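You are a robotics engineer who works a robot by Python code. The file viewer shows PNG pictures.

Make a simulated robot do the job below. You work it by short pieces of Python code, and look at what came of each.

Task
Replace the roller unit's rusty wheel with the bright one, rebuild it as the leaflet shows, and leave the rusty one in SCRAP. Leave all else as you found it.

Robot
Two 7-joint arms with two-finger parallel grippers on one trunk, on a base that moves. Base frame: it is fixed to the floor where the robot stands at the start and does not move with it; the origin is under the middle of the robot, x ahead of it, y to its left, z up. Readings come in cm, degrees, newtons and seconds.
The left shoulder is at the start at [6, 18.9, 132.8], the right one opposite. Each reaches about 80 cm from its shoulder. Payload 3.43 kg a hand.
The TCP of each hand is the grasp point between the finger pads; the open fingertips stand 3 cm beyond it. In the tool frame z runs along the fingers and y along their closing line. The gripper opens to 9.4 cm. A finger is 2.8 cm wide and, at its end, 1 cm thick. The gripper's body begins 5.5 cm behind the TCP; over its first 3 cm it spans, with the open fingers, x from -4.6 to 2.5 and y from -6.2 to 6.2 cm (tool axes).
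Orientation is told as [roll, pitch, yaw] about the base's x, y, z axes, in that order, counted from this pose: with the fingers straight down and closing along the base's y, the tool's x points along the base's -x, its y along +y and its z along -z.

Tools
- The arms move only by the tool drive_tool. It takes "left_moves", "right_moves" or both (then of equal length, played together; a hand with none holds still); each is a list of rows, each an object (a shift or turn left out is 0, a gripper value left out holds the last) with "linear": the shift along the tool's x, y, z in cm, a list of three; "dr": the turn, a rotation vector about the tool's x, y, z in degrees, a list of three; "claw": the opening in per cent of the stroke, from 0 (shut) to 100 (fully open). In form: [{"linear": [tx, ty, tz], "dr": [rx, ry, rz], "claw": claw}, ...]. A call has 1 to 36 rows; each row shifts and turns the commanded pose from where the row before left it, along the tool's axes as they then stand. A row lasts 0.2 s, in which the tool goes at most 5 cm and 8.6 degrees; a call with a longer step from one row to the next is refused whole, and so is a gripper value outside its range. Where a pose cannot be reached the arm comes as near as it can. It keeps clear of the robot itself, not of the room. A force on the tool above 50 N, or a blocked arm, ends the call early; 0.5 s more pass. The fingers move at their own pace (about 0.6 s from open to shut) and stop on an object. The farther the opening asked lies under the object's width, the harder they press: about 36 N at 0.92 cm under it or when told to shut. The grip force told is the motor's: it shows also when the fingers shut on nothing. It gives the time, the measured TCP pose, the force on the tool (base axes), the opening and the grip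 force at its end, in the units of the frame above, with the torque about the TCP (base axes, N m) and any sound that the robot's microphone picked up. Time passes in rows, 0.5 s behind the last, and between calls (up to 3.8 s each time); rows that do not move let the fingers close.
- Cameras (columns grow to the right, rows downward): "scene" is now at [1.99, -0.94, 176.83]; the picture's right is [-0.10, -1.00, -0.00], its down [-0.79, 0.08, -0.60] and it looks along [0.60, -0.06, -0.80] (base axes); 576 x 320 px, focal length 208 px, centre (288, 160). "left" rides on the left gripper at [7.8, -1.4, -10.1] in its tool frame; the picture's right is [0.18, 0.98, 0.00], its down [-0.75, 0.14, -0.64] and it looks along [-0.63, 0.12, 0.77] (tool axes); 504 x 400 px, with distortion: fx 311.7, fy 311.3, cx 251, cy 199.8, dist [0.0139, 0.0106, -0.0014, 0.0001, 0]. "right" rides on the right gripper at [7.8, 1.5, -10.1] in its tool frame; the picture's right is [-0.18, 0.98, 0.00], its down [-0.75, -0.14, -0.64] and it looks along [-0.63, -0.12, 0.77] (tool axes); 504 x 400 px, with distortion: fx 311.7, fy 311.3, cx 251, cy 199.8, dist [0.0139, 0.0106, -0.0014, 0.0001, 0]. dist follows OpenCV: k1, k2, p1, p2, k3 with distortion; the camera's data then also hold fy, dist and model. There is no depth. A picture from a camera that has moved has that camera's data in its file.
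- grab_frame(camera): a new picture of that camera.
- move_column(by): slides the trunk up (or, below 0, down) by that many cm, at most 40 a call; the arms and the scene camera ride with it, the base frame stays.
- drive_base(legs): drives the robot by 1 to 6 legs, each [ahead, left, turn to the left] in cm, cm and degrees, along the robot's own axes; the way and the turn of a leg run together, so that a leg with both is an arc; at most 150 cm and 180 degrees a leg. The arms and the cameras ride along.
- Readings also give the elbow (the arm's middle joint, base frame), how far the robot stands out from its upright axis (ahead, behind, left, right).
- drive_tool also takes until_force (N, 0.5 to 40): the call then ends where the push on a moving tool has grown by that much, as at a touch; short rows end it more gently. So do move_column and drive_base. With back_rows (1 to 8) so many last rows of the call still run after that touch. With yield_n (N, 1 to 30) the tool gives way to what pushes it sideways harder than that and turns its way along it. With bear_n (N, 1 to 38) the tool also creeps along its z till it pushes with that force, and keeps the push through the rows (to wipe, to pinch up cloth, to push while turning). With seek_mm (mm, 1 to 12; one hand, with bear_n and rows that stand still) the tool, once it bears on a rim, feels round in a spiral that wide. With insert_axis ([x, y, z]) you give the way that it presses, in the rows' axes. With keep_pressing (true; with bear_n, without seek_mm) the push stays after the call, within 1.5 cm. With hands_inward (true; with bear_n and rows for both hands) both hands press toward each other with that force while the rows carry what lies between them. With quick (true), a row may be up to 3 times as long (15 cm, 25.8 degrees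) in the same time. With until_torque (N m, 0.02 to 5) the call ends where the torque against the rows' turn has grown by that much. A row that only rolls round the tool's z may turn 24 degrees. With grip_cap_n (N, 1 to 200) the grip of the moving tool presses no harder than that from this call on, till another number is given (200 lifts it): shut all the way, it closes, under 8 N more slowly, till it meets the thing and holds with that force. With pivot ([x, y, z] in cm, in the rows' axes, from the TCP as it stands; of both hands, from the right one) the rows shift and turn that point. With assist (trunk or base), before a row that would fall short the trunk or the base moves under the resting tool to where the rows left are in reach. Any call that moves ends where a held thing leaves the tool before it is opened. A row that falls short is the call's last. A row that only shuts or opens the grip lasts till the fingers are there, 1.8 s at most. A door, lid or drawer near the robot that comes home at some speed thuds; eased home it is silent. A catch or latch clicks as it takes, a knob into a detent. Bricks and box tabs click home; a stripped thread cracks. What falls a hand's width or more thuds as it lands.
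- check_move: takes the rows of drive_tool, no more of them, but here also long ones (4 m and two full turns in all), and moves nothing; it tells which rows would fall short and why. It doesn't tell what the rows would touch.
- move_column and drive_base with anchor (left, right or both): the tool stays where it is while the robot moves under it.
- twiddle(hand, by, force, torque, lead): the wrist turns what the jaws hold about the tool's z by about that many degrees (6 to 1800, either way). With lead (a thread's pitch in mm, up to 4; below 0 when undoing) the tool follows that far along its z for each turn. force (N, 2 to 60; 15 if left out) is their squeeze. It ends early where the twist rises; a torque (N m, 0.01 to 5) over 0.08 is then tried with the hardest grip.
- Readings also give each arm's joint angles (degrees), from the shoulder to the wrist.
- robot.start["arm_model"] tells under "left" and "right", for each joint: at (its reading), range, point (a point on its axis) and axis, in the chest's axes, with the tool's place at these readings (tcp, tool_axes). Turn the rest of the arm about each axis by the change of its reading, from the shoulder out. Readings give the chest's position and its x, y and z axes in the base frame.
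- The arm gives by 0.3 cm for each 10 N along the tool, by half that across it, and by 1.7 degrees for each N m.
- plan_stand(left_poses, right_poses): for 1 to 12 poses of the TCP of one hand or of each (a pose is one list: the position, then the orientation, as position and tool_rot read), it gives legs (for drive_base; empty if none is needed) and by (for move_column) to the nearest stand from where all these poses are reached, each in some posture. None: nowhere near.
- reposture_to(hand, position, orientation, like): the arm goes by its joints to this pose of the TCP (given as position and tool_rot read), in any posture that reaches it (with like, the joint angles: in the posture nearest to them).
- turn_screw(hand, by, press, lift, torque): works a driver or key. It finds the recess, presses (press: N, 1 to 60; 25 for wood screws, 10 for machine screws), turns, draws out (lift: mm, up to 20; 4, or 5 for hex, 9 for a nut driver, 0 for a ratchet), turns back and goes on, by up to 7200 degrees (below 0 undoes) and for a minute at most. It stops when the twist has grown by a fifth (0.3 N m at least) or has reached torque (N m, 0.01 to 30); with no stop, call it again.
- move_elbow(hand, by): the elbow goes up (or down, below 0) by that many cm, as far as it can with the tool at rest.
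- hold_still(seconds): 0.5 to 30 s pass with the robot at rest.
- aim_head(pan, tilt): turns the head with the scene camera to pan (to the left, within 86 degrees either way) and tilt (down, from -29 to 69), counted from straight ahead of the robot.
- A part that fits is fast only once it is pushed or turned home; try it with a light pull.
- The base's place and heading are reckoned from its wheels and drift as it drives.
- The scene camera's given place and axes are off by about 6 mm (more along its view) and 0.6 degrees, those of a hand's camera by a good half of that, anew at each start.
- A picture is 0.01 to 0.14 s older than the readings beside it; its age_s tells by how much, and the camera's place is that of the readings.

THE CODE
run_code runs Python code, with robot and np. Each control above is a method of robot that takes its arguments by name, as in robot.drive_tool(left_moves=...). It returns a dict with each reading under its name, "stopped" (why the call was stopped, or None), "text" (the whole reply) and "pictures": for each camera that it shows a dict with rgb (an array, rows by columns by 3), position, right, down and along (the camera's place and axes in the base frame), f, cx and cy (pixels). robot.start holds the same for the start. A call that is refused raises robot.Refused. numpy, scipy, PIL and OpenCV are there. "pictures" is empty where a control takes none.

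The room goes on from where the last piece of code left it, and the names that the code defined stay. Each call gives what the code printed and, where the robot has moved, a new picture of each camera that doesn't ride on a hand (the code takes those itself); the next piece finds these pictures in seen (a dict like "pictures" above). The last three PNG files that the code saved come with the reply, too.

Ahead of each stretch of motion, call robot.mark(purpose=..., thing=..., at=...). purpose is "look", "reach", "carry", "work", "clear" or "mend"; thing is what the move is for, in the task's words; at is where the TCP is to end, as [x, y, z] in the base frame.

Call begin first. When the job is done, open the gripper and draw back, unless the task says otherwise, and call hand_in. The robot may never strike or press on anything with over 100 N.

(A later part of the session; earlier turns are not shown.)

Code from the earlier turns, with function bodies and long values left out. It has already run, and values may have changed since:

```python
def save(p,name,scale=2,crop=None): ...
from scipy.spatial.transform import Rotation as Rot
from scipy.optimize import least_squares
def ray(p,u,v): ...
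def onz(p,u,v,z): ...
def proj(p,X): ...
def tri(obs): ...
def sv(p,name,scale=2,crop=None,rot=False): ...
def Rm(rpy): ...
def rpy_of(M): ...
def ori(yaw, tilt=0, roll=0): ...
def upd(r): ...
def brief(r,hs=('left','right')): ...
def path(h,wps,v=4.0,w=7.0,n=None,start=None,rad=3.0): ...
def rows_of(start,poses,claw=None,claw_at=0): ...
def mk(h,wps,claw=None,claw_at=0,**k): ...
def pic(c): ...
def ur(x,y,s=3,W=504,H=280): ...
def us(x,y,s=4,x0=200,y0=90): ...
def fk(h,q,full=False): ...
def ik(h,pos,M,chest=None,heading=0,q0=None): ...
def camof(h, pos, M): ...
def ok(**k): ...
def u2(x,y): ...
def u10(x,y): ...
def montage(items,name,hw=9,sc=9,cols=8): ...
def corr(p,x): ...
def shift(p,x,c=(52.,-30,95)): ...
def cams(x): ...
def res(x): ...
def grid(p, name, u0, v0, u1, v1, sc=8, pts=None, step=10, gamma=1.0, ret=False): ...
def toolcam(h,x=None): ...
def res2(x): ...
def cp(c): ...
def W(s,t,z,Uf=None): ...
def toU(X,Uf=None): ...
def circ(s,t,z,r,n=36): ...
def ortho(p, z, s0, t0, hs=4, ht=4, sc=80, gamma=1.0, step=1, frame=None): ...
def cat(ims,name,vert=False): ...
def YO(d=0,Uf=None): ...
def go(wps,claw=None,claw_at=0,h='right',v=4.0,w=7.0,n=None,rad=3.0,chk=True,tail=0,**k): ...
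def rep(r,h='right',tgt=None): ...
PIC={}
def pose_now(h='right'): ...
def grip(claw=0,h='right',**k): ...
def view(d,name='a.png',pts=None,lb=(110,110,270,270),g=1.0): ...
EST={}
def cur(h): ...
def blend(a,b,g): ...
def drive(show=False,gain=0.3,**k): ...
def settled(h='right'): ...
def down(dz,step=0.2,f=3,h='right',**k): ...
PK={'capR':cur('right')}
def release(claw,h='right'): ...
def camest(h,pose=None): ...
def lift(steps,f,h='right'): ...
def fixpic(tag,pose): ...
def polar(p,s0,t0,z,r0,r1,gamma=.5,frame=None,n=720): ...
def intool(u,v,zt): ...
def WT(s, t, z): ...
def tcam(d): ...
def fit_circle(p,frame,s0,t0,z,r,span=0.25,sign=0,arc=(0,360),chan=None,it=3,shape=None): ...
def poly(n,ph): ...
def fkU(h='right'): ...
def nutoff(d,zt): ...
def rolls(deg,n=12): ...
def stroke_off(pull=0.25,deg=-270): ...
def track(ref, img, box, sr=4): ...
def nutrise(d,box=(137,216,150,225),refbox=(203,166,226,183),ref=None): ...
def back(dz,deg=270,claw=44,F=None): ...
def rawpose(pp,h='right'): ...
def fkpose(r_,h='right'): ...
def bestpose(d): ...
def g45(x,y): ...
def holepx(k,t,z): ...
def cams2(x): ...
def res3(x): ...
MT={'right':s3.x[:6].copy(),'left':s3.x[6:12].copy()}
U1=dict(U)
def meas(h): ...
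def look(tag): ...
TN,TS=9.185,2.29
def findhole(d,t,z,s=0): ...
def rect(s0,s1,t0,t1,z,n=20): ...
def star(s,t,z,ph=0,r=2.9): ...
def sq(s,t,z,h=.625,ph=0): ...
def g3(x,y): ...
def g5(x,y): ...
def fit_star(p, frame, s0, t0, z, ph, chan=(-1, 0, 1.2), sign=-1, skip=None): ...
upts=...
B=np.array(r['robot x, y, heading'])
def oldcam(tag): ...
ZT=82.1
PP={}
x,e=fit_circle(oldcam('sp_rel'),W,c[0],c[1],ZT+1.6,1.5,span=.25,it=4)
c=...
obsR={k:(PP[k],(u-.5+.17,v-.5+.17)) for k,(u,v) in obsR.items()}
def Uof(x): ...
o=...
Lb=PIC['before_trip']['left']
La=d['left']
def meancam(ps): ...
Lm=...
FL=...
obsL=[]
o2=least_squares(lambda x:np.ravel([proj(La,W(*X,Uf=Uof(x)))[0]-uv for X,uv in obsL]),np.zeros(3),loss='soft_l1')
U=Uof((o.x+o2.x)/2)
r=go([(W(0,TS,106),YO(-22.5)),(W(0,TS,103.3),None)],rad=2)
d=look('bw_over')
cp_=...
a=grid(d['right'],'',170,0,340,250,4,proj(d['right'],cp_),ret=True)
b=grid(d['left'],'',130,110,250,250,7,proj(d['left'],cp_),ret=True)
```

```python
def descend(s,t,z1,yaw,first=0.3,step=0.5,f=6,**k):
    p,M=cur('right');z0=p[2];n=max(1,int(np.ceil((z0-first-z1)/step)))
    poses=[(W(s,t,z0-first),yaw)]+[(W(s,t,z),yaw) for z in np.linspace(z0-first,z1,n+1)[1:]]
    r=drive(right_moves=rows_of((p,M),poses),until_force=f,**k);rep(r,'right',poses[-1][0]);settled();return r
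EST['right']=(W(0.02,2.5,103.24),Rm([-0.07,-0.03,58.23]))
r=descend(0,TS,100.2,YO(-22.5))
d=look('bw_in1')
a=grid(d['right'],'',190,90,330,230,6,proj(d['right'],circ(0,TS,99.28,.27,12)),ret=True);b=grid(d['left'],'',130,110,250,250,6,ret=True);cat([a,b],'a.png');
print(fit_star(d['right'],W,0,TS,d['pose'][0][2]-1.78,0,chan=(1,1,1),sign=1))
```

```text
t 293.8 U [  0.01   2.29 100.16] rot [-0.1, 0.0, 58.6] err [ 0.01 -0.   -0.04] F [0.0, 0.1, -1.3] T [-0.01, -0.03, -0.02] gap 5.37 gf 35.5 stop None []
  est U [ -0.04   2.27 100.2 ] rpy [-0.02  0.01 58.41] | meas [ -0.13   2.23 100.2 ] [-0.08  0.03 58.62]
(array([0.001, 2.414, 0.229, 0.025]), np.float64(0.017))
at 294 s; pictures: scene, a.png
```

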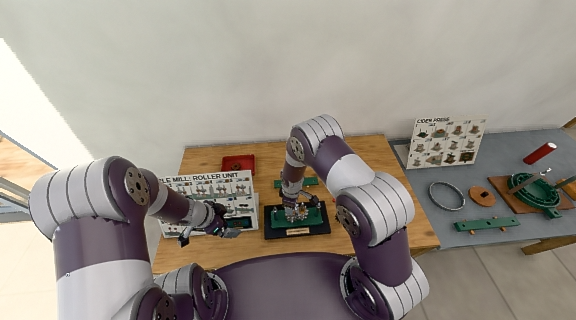

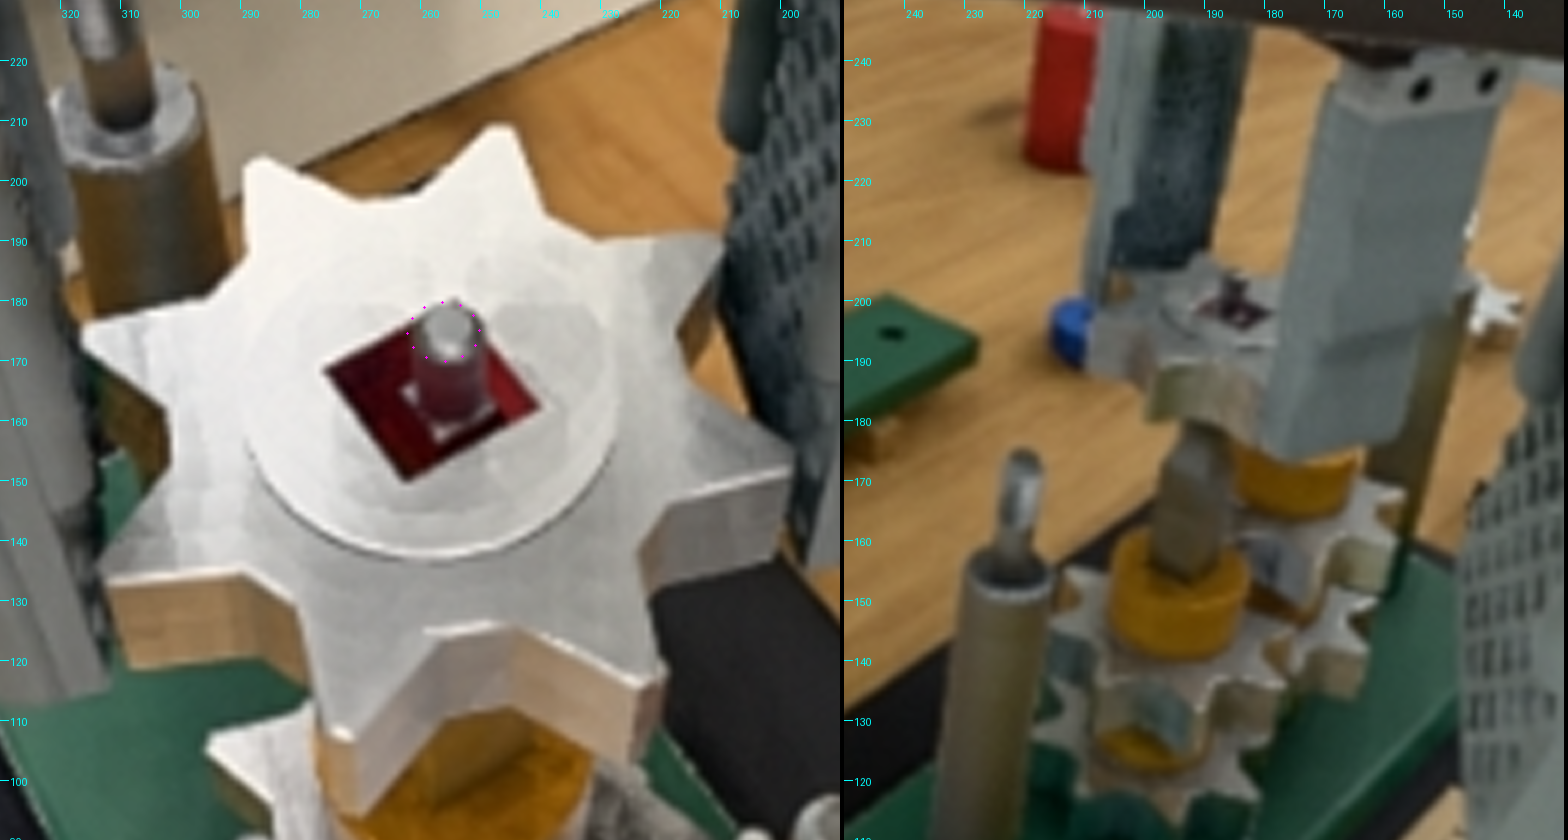

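```python
EST['right']=(W(-0.10,2.32,100.2),cur('right')[1])
robot.mark(purpose='work',thing='bright wheel',at=W(0,TS,95.15).tolist())
r=descend(0,TS,94.8,YO(-22.5),step=0.4,f=8)
d=look('bw_in2')
a=grid(d['right'],'',190,90,330,230,6,ret=True);b=grid(d['left'],'',130,110,250,250,6,ret=True);cat([a,b],'a.png');
```

```text
t 297.3 U [ 0.16  2.11 95.31] rot [0.1, 0.2, 58.3] err [ 0.16 -0.18  0.51] F [-1.3, 1.2, -0.3] T [0.02, -0.03, 0.0] gap 5.37 gf 35.9 stop stopped in row 14 (right hand): the force on the tool changed by as much as was asked; the commanded pose now lies on the row's line, as far along as the tool got ["stopped in row 14 (right hand): the force on the tool changed by as much as was asked; the commanded pose now lies on the row's line, as far along as the tool got"]
  est U [ 0.04  2.11 95.33] rpy [ 0.1   0.15 58.33] | meas [ 0.04  2.11 95.33] [ 0.1   0.15 58.33]
at 297 s; pictures: scene, a.png
```

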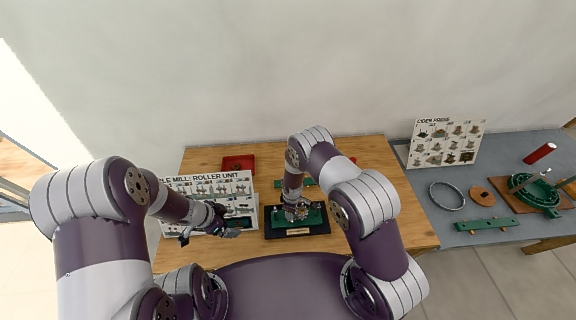

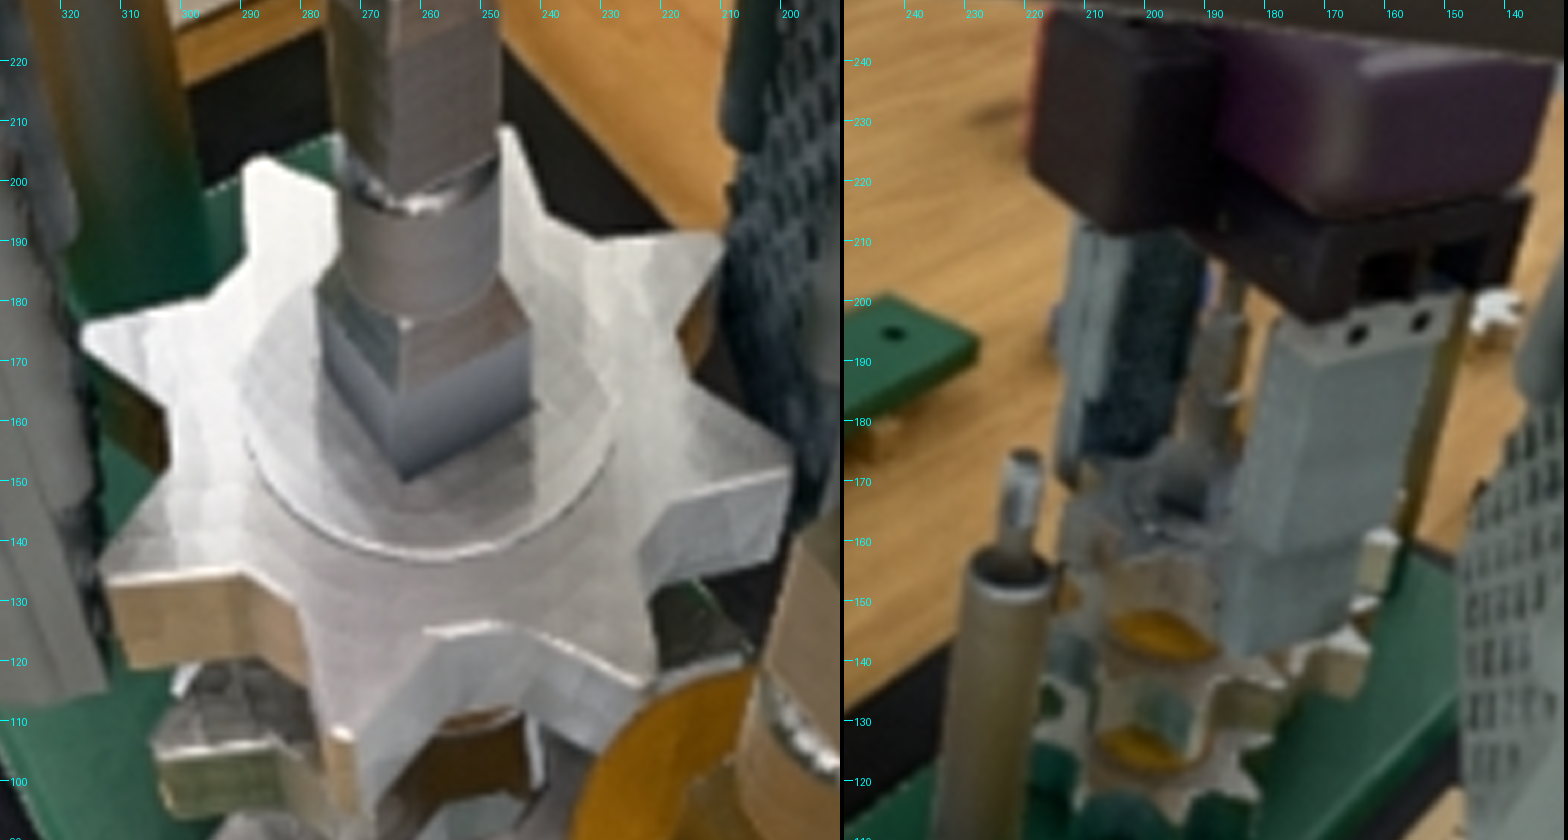

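```python
robot.mark(purpose='clear',thing='bright wheel',at=W(0,TS,104).tolist())
release(72);d=look('bw_rel');print(fit_star(d['right'],W,0,TS,93.42,0,chan=(1,1,1),sign=1))
a=grid(d['right'],'',190,90,330,230,6,proj(d['right'],star(0,TS,93.42)),ret=True)
robot.mark(purpose='reach',thing='spacer',at=W(PP['sp'][0],PP['sp'][1],85.3).tolist())
p0=toU(cur('right')[0])
r=go([(W(p0[0],p0[1],105),None),(W(-.5,-16,105),YO(-8)),(W(*PP['sp'][:2],94),YO()),(W(*PP['sp'][:2],88),None)],claw=48,claw_at=8,rad=2);settled()
d=look('sp_pick')
x,e=fit_circle(d['right'],W,*PP['sp'],1.5,span=.25,it=4);print(x,e)
b=grid(d['left'],'',130,110,250,250,6,ret=True);cat([a,b],'a.png')
cat([ortho(d['right'],83.7,*x[:2],2.5,2.5,140)],'b.png');
```

```text
t 297.8 U [ 0.16  2.06 95.33] rot [0.1, 0.3, 58.3] err None F [0.3, 0.5, 0.0] T [0.03, 0.0, 0.0] gap 6.78 gf 0.0 stop None []
(array([ 0.06 ,  2.301,  0.11 , -0.075]), np.float64(0.006))
t 302.1 U [ -0.89 -34.38  88.  ] rot [-0.1, -0.1, 80.6] err [0.13 0.12 0.  ] F [0.5, 0.7, 0.7] T [0.01, 0.01, 0.0] gap 4.45 gf 0.0 stop None []
  est U [ -0.97 -34.48  87.99] rpy [-0.03 -0.01 80.76] | meas [ -0.86 -34.45  87.98] [-0.12 -0.04 80.62]
[ -0.936 -34.357   1.472] 0.007
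at 302 s; pictures: scene, a.png, b.png
```

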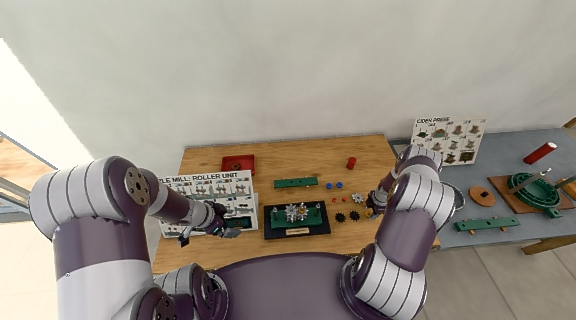

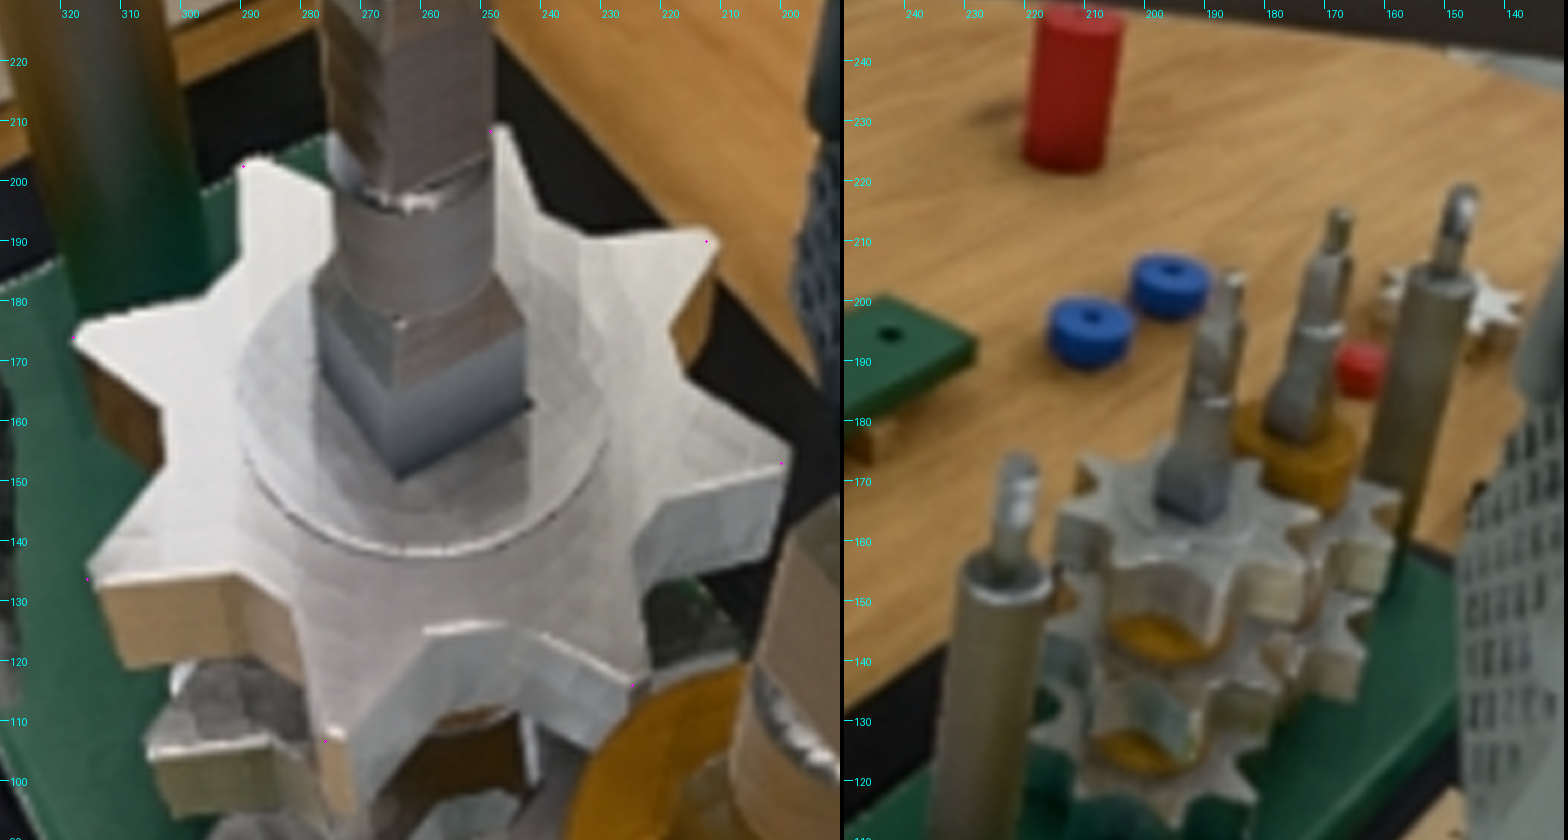

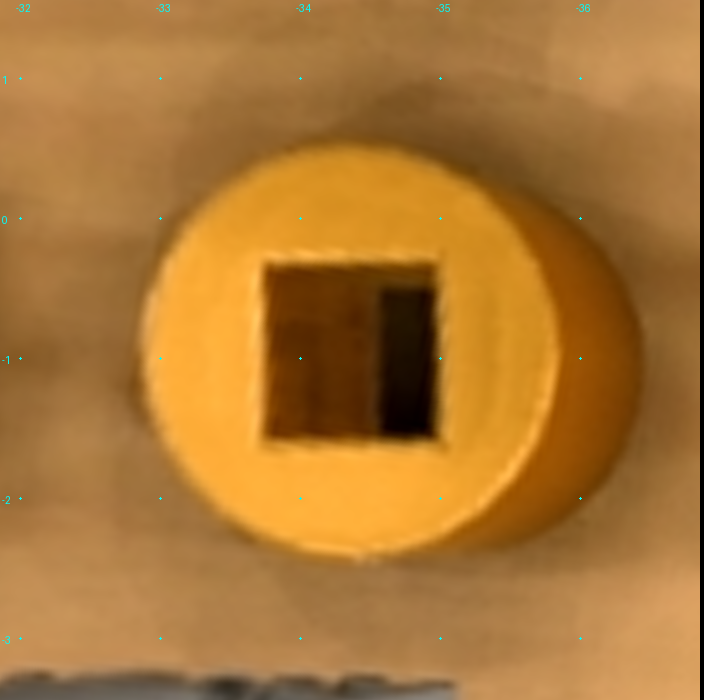

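```python
EST['right']=blend(cur('right'),d['pose'],.8)
r=go([(W(-0.95,-34.38,85.35),YO())],v=1.5);settled()
r=grip(0);d=look('sp_g2');assert 2.6<r['right_finger_gap']<3.2
zt=d['pose'][0][2]-83.7
print(zt,fit_circle(tcam(d),WT,0,0,zt,1.5,span=.25,it=4),'ref',fit_circle(tcam(PIC['sp_up']),WT,0,0,96.76-95.1,1.5,span=.25,it=4))
robot.mark(purpose='carry',thing='spacer',at=W(0,TS,96.8).tolist())
r=go([(W(-0.95,-34.38,94),None),(W(-.5,-17,105.3),YO()),(W(0,TS-.1,105.3),None),(W(0,TS-.1,103.3),None)],rad=2);settled()
d=look('sp_over')
print(fit_star(d['right'],W,0,TS,93.42,0,chan=(1,1,1),sign=1,skip=[1,2,3]),fit_circle(tcam(d),WT,0,0,zt,1.5,span=.25,it=4))
cp_=np.vstack([circ(0,-TS,93.5,1.5),star(0,TS,93.42)]+[circ(0,t,99.28,.27,12) for t in(TS,-TS)])
a=grid(d['right'],'',170,0,340,250,4,proj(d['right'],cp_),ret=True);b=grid(d['left'],'',130,110,250,250,7,ret=True);cat([a,b],'a.png');
```

```text
t 303.3 U [ -0.93 -34.39  85.38] rot [0.0, -0.1, 81.1] err [ 0.02 -0.01  0.03] F [-1.0, 0.0, -0.5] T [-0.01, -0.02, -0.01] gap 4.45 gf 0.0 stop None []
  est U [ -0.96 -34.38  85.35] rpy [-0.01 -0.03 80.92] | meas [ -0.98 -34.38  85.35] [-0.03 -0.09 81.14]
t 303.9 U [ -0.91 -34.36  85.38] rot [0.1, -0.2, 81.1] err None F [-0.2, -0.4, -0.1] T [-0.02, -0.04, -0.03] gap 2.87 gf 36.0 stop None []
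1.6639208460182715 (array([-0.016,  0.032,  1.494]), np.float64(0.009)) ref (array([-0.015,  0.054,  1.511]), np.float64(0.01))
t 307.9 U [ -0.05   2.22 103.13] rot [0.1, -0.1, 81.1] err [-0.05  0.03 -0.17] F [-0.1, -0.2, -0.6] T [0.0, -0.01, 0.01] gap 2.87 gf 36.2 stop None []
  est U [ -0.02   2.21 103.27] rpy [ 0.03 -0.02 80.92] | meas [ -0.07   2.26 103.19] [ 0.09 -0.08 81.13]
(array([-0.095,  2.382, -0.836, -0.018]), np.float64(0.015)) (array([-0.015,  0.037,  1.498]), np.float64(0.012))
at 308 s; pictures: scene, a.png
```

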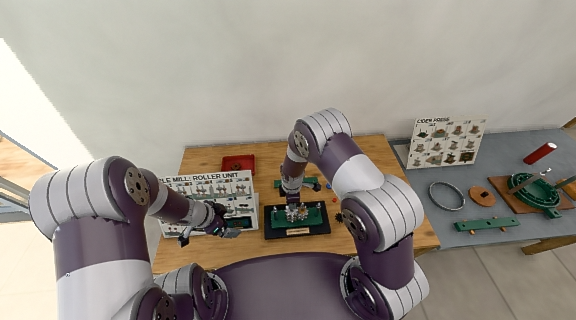

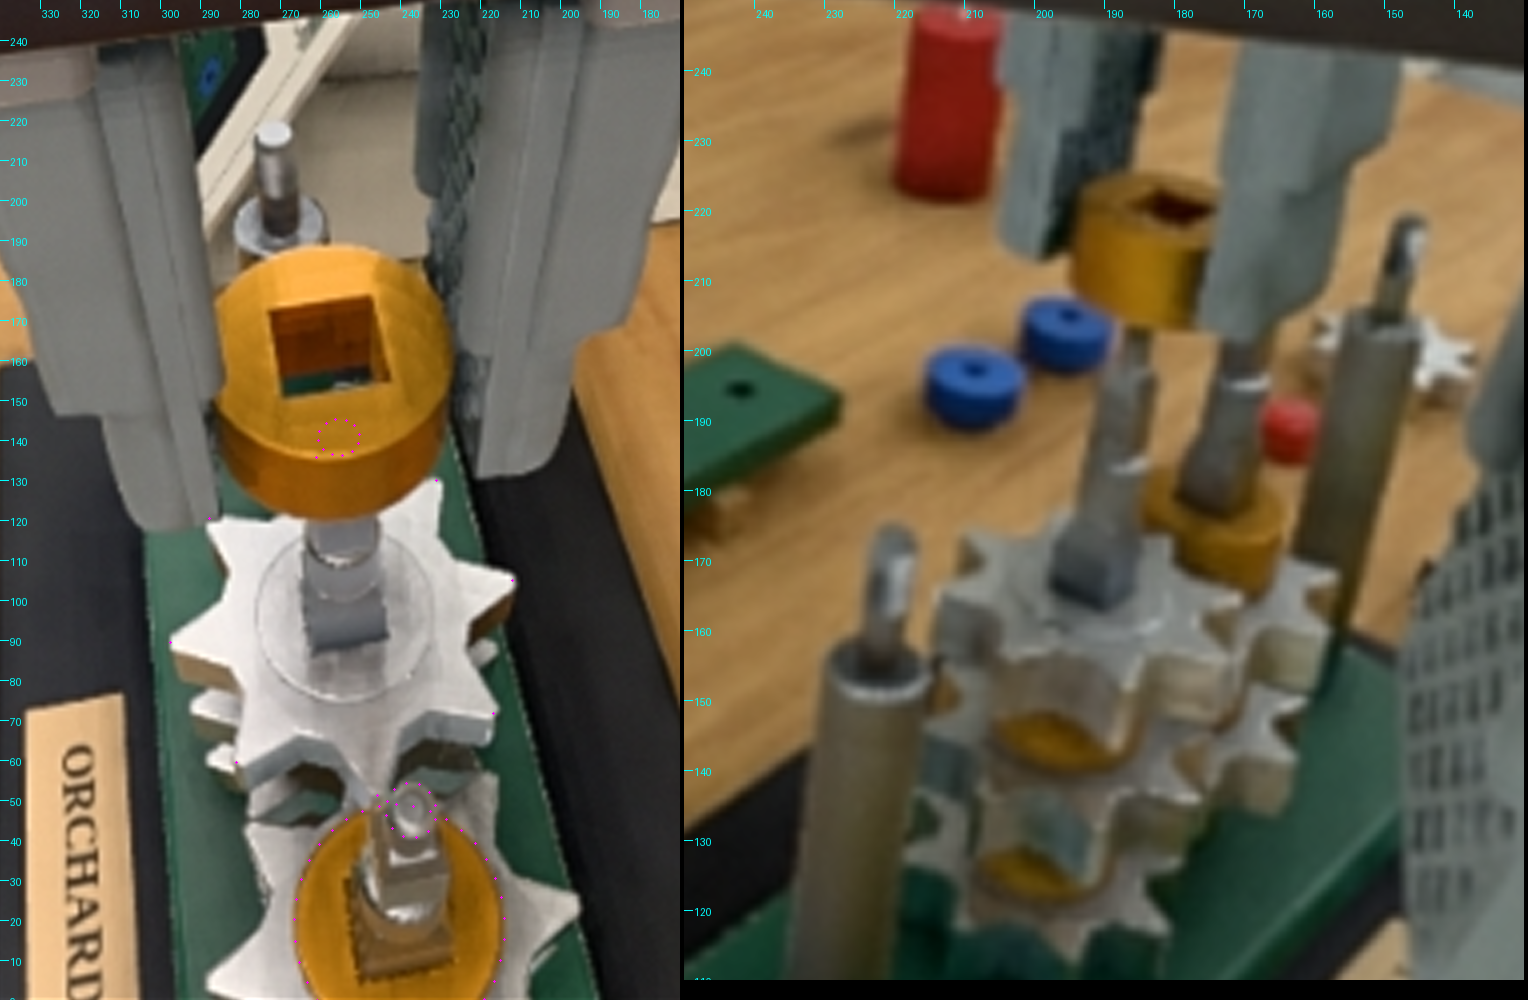

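```python
EST['right']=(W(-0.03,2.24,103.2),blend(cur('right'),d['pose'],.5)[1])
robot.mark(purpose='work',thing='spacer',at=W(0,TS,96.8).tolist())
r=descend(0,TS-.02,96.4,YO(),step=0.45,f=7)
d=look('sp_in')
a=grid(d['right'],'',190,90,330,230,6,ret=True);b=grid(PIC['sp_grip']['right'],'',190,90,330,230,6,ret=True);cat([a,b],'a.png');
```

```text
t 311.8 U [ 0.09  2.27 96.88] rot [-0.1, -0.2, 80.5] err [ 0.09 -0.    0.48] F [0.6, 0.8, -0.6] T [0.02, -0.04, 0.03] gap 2.87 gf 35.8 stop stopped in row 16 (right hand): the force on the tool changed by as much as was asked; the commanded pose now lies on the row's line, as far along as the tool got ["stopped in row 16 (right hand): the force on the tool changed by as much as was asked; the commanded pose now lies on the row's line, as far along as the tool got"]
  est U [ 0.04  2.3  96.92] rpy [-0.08 -0.16 80.63] | meas [ 0.04  2.3  96.92] [-0.08 -0.16 80.63]
at 312 s; pictures: scene, a.png
```

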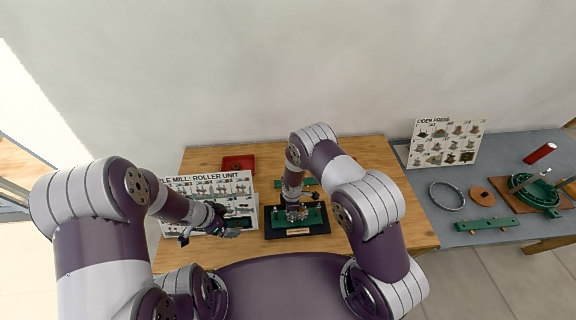

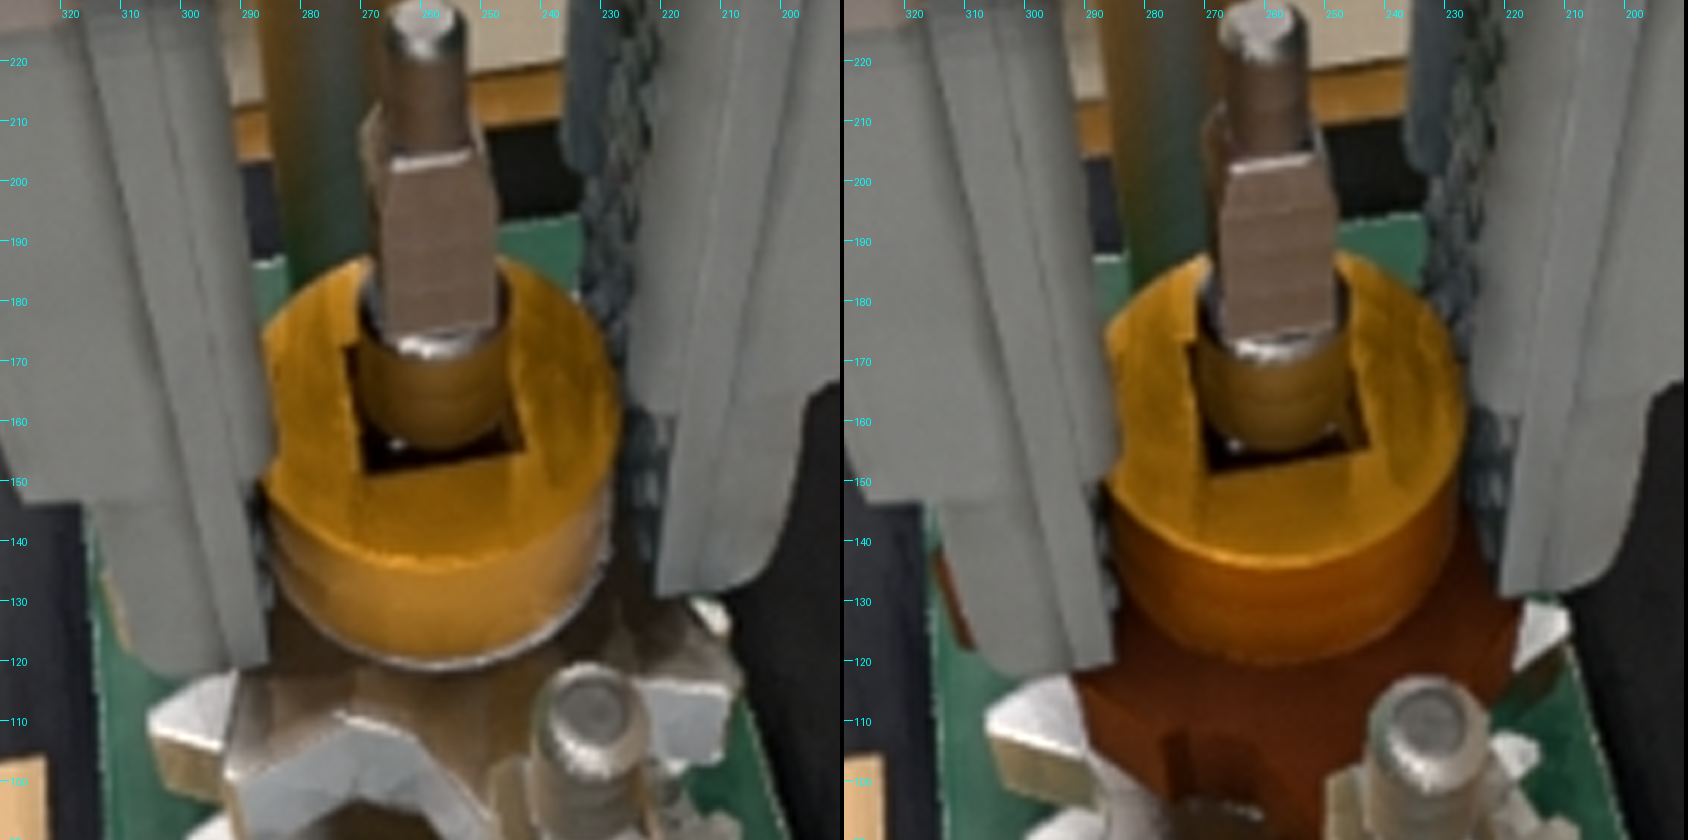

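```python
robot.mark(purpose='clear',thing='spacer',at=W(0,TS,104).tolist())
release(48)
robot.mark(purpose='reach',thing='right top wheel',at=W(*PP['wh'][:2],85.4).tolist())
p0=toU(cur('right')[0])
r=go([(W(p0[0],p0[1],105),None),(W(4,-16,105),YO(-12)),(W(*PP['wh'][:2],94),YO(-23)),(W(*PP['wh'][:2],88),None)],claw=74,claw_at=7,rad=2);settled()
d=look('wh_pick')
x,e=fit_star(d['right'],W,*PP['wh'][:2],83.62,-.5);print(x,e)
assert e<0.02 and np.hypot(*(x[:2]-PP['wh'][:2]))<.5
EST['right']=blend(cur('right'),d['pose'],.8)
r=go([(W(x[0],x[1],85.42),YO(x[2]-22.5))],v=1.5);settled()
r=grip(0);d=look('wh_g2');assert 5<r['right_finger_gap']<5.7
zt=d['pose'][0][2]-83.62;print(zt,fit_star(tcam(d),WT,0,0,zt,22.5));view(d)
```

```text
t 312.4 U [-0.04  2.21 96.92] rot [0.0, -0.2, 80.5] err None F [-0.1, -0.1, -0.1] T [0.02, 0.01, -0.04] gap 4.48 gf 0.1 stop None []
t 316.8 U [  7.94 -32.05  88.26] rot [-0.3, 0.2, 58.1] err [ 0.07 -0.03  0.26] F [-1.1, 0.2, 0.3] T [0.02, -0.01, 0.0] gap 6.96 gf 0.1 stop None []
  est U [  7.86 -32.01  88.07] rpy [-0.09  0.06 57.92] | meas [  7.83 -31.98  88.23] [-0.3   0.19 58.13]
[  7.943 -31.948  -0.469   0.008] 0.009
t 318.0 U [  7.93 -31.86  85.3 ] rot [0.2, 0.2, 57.7] err [-0.02  0.09 -0.12] F [-0.9, 0.4, 0.1] T [-0.01, 0.01, 0.02] gap 6.96 gf 0.2 stop None []
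  est U [  7.92 -31.94  85.38] rpy [ 0.06  0.06 57.8 ] | meas [  7.87 -31.93  85.28] [ 0.2   0.19 57.65]
t 319.5 U [  7.91 -31.91  85.32] rot [0.2, 0.2, 57.7] err None F [-0.2, 0.5, 0.7] T [-0.01, -0.01, 0.0] gap 5.37 gf 36.1 stop None []
1.7107851593447094 (array([-0.03 ,  0.013, 22.475,  0.004]), np.float64(0.004))
at 320 s; pictures: scene, a.png
```

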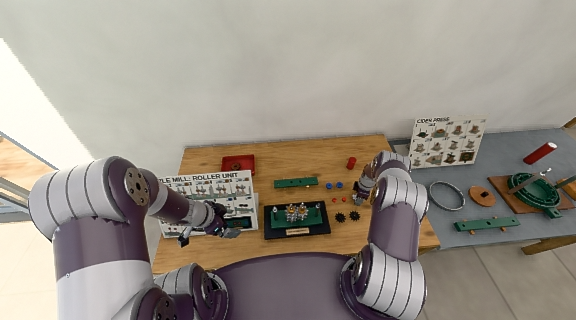

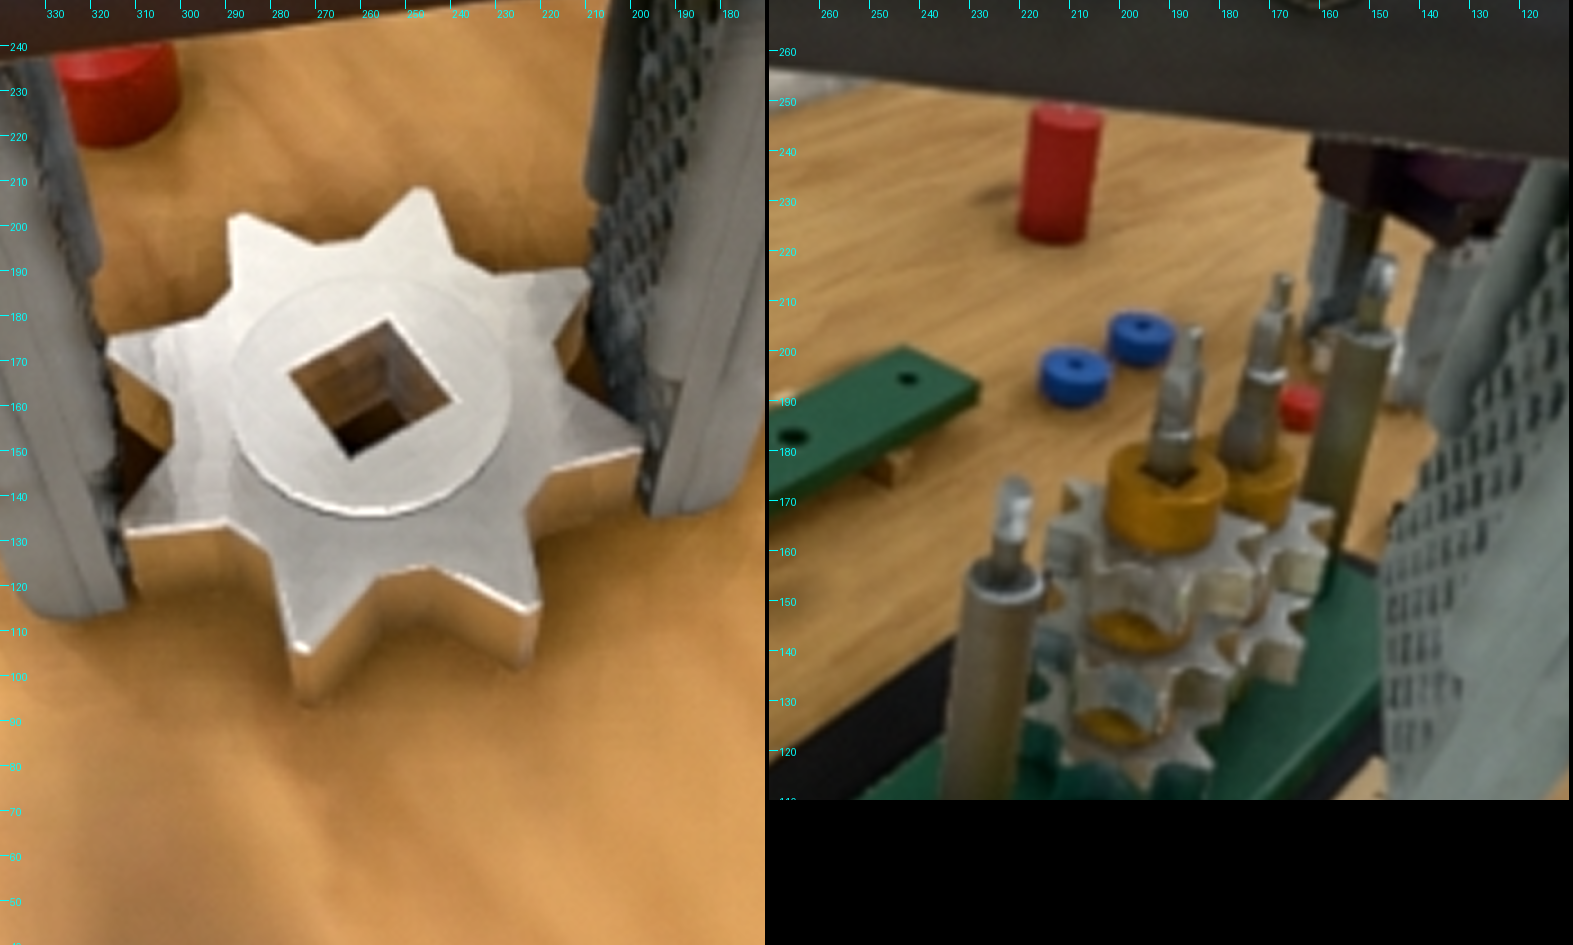

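```python
robot.mark(purpose='carry',thing='right top wheel',at=W(0,-TS,96.8).tolist())
p0=toU(cur('right')[0])
r=go([(W(p0[0],p0[1],94),None),(W(4,-18,105.3),YO(-22.5)),(W(0,-TS-.1,105.3),None),(W(0,-TS-.1,103.3),None)],rad=2);settled()
d=look('wh_over')
print(fit_circle(d['right'],W,0,-TS,93.5,1.5,chan=[1,0,-1],sign=-1,arc=(160,380)))
cp_=np.vstack([circ(0,-TS,93.5,1.5),star(0,-TS,91.8)]+[circ(0,t,99.28,.27,12) for t in(TS,-TS)])
a=grid(d['right'],'',170,0,340,250,4,proj(d['right'],cp_),ret=True);b=grid(d['left'],'',130,110,250,250,7,ret=True);cat([a,b],'a.png');
```

```text
t 322.8 U [  0.1   -2.47 103.15] rot [0.0, -0.1, 57.9] err [ 0.1  -0.08 -0.15] F [0.0, -0.1, -1.2] T [0.02, -0.01, 0.0] gap 5.37 gf 35.4 stop None []
  est U [ -0.01  -2.42 103.25] rpy [ 0.01 -0.03 58.21] | meas [ -0.03  -2.5  103.13] [ 0.04 -0.09 57.95]
(array([-0.053, -2.299,  1.474]), np.float64(0.01))
at 323 s; pictures: scene, a.png
```

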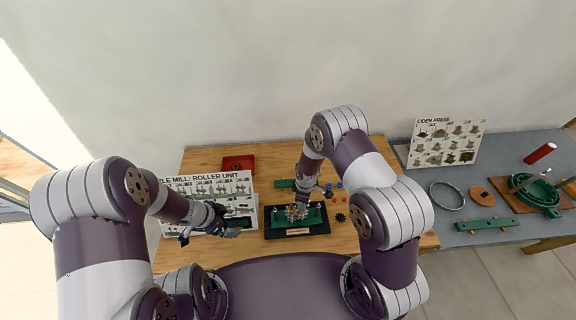

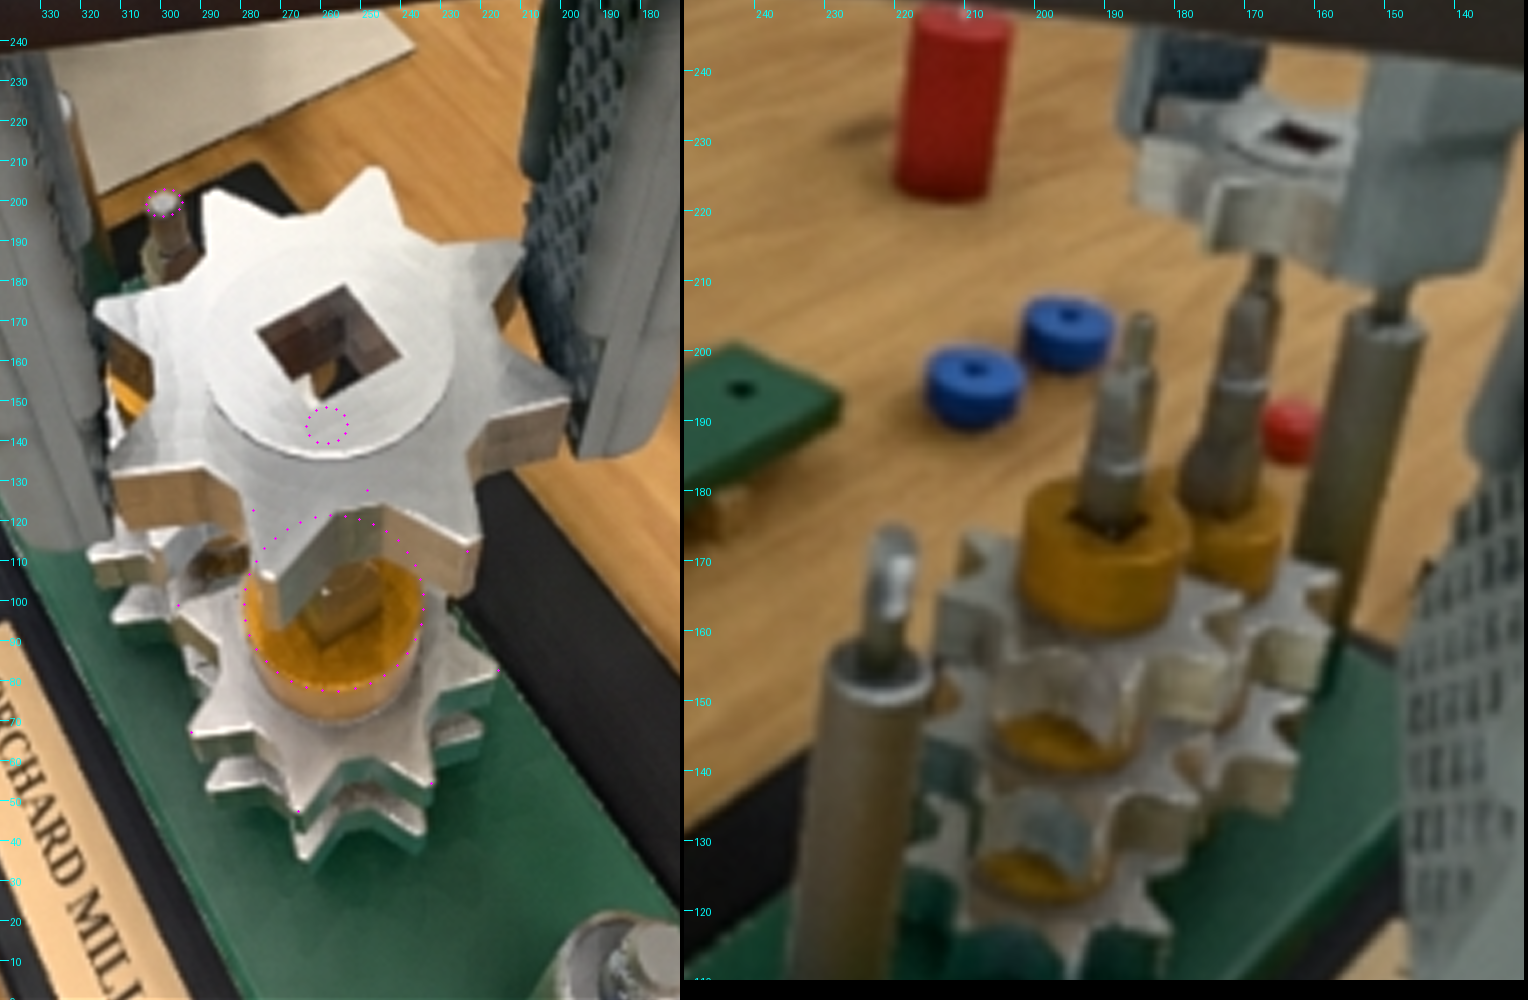

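```python
EST['right']=(W(0.02,-2.47,103.15),blend(cur('right'),d['pose'],.6)[1])
robot.mark(purpose='work',thing='right top wheel',at=W(0,-TS,96.8).tolist())
r=descend(0.02,-TS,96.4,YO(-22.5),step=0.45,f=8)
d=look('wh_in')
a=grid(d['right'],'',190,90,330,230,6,ret=True);b=grid(PIC['wh_grip']['right'],'',190,90,330,230,6,ret=True);cat([a,b],'a.png');
```

```text
t 326.7 U [ 0.1  -2.4  96.89] rot [0.1, 0.0, 58.3] err [ 0.08 -0.11  0.49] F [0.0, -0.4, -0.4] T [-0.07, 0.04, -0.01] gap 5.37 gf 36.1 stop stopped in row 16 (right hand): the force on the tool changed by as much as was asked; the commanded pose now lies on the row's line, as far along as the tool got ["stopped in row 16 (right hand): the force on the tool changed by as much as was asked; the commanded pose now lies on the row's line, as far along as the tool got"]
  est U [ 0.08 -2.32 96.88] rpy [ 0.08  0.02 58.42] | meas [ 0.08 -2.32 96.88] [ 0.08  0.02 58.42]
at 327 s; pictures: scene, a.png
```

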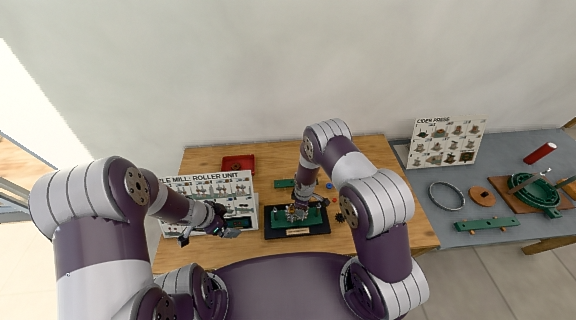

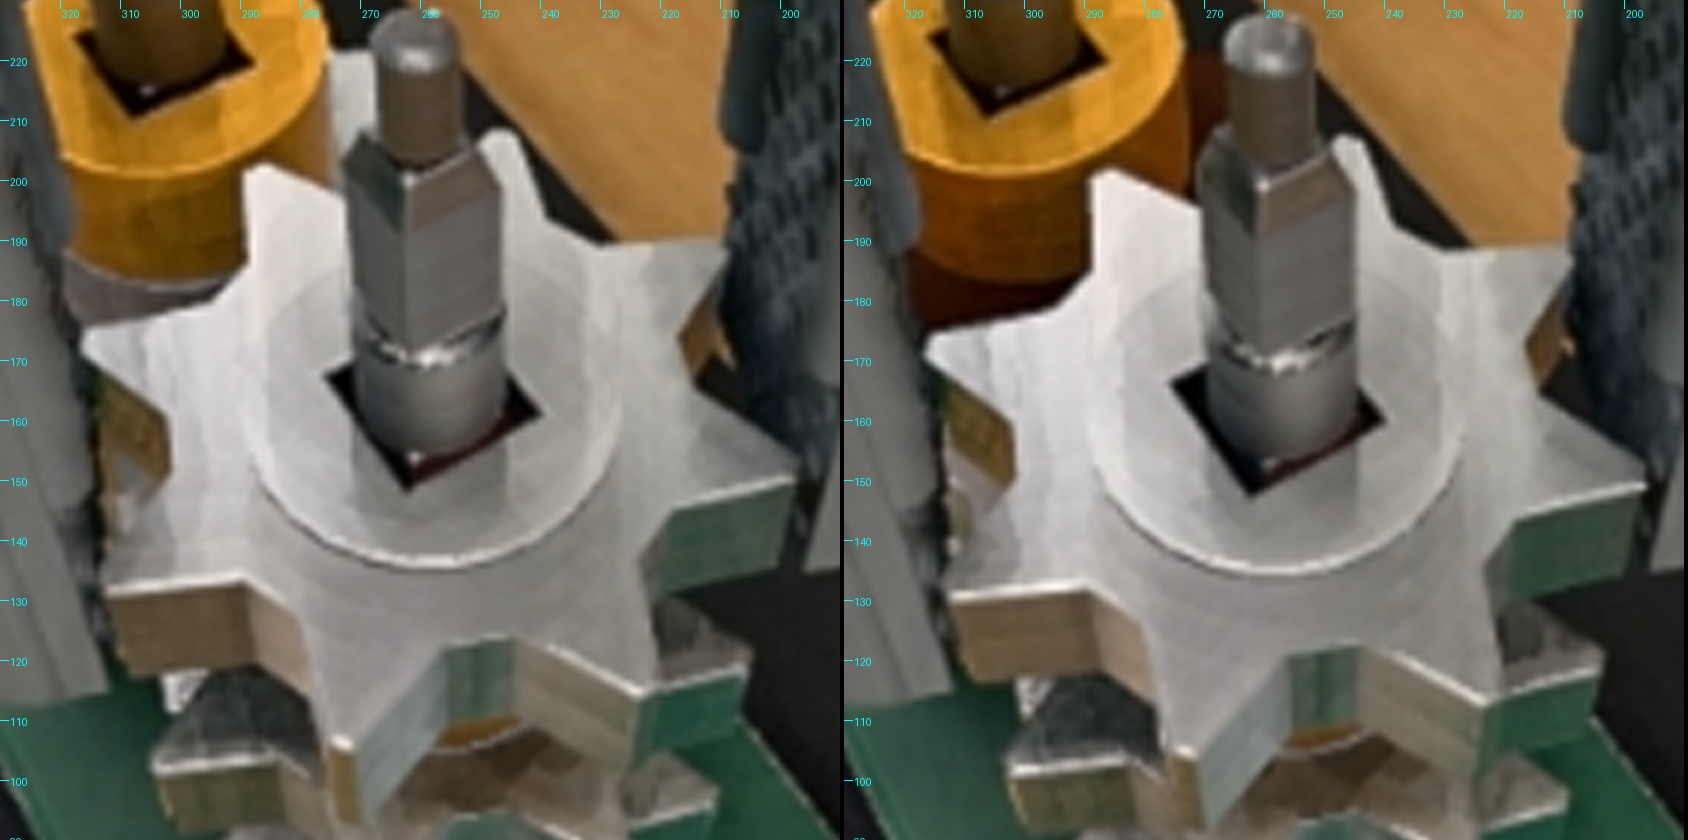

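```python
robot.mark(purpose='clear',thing='right top wheel',at=W(0,-TS,104).tolist())
release(72)
robot.mark(purpose='reach',thing='bridge',at=W(19.24,-2.15,86.6).tolist())
p0=toU(cur('right')[0])
r=go([(W(p0[0],p0[1],105),None),(W(10,-2.2,104),YO(-8)),(W(19.24,-2.15,95),YO()),(W(19.24,-2.15,89.2),None)],claw=62,claw_at=6,rad=2);settled()
d=look('br_pick')
ZB=84.55
def brholes(q,frame,s0,t0,z):
    h=[fit_circle(q,frame,s0,t0+t,z,.66,span=.25,sign=1,chan=[0,1,0],it=4,arc=(-30,210)) for t in(TS,-TS)]
    return h
print(brholes(d['right'],W,19.24,-2.15,ZB))
print('ref',brholes(tcam(PIC['br_up']),WT,0,0,2.06),brholes(tcam(PIC['br_rel']),WT,0,0,2.06))
cat([ortho(d['right'],ZB,19.24,-2.15,3.2,9,80)],'a.png');
```

```text
t 327.5 U [ 0.09 -2.16 97.02] rot [0.0, 0.0, 58.6] err None F [-0.5, 0.0, 0.9] T [-0.01, 0.01, -0.01] gap 6.76 gf 0.1 stop None []
t 330.3 U [19.25 -1.86 89.34] rot [0.1, 0.0, 81.0] err [0.01 0.29 0.14] F [0.5, 0.0, -0.1] T [0.03, -0.01, 0.0] gap 5.85 gf 0.0 stop None []
  est U [19.25 -2.09 89.23] rpy [ 0.03  0.   80.88] | meas [19.27 -1.96 89.3 ] [ 0.11  0.   81.01]
[(array([19.33 ,  0.334,  0.664]), np.float64(0.011)), (array([19.345, -4.26 ,  0.662]), np.float64(0.008))]
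ref [(array([-0.035,  2.312,  0.661]), np.float64(0.007)), (array([-0.032, -2.286,  0.667]), np.float64(0.006))] [(array([0.007, 2.278, 0.655]), np.float64(0.01)), (array([ 0.018, -2.334,  0.669]), np.float64(0.012))]
at 330 s; pictures: scene, a.png
```

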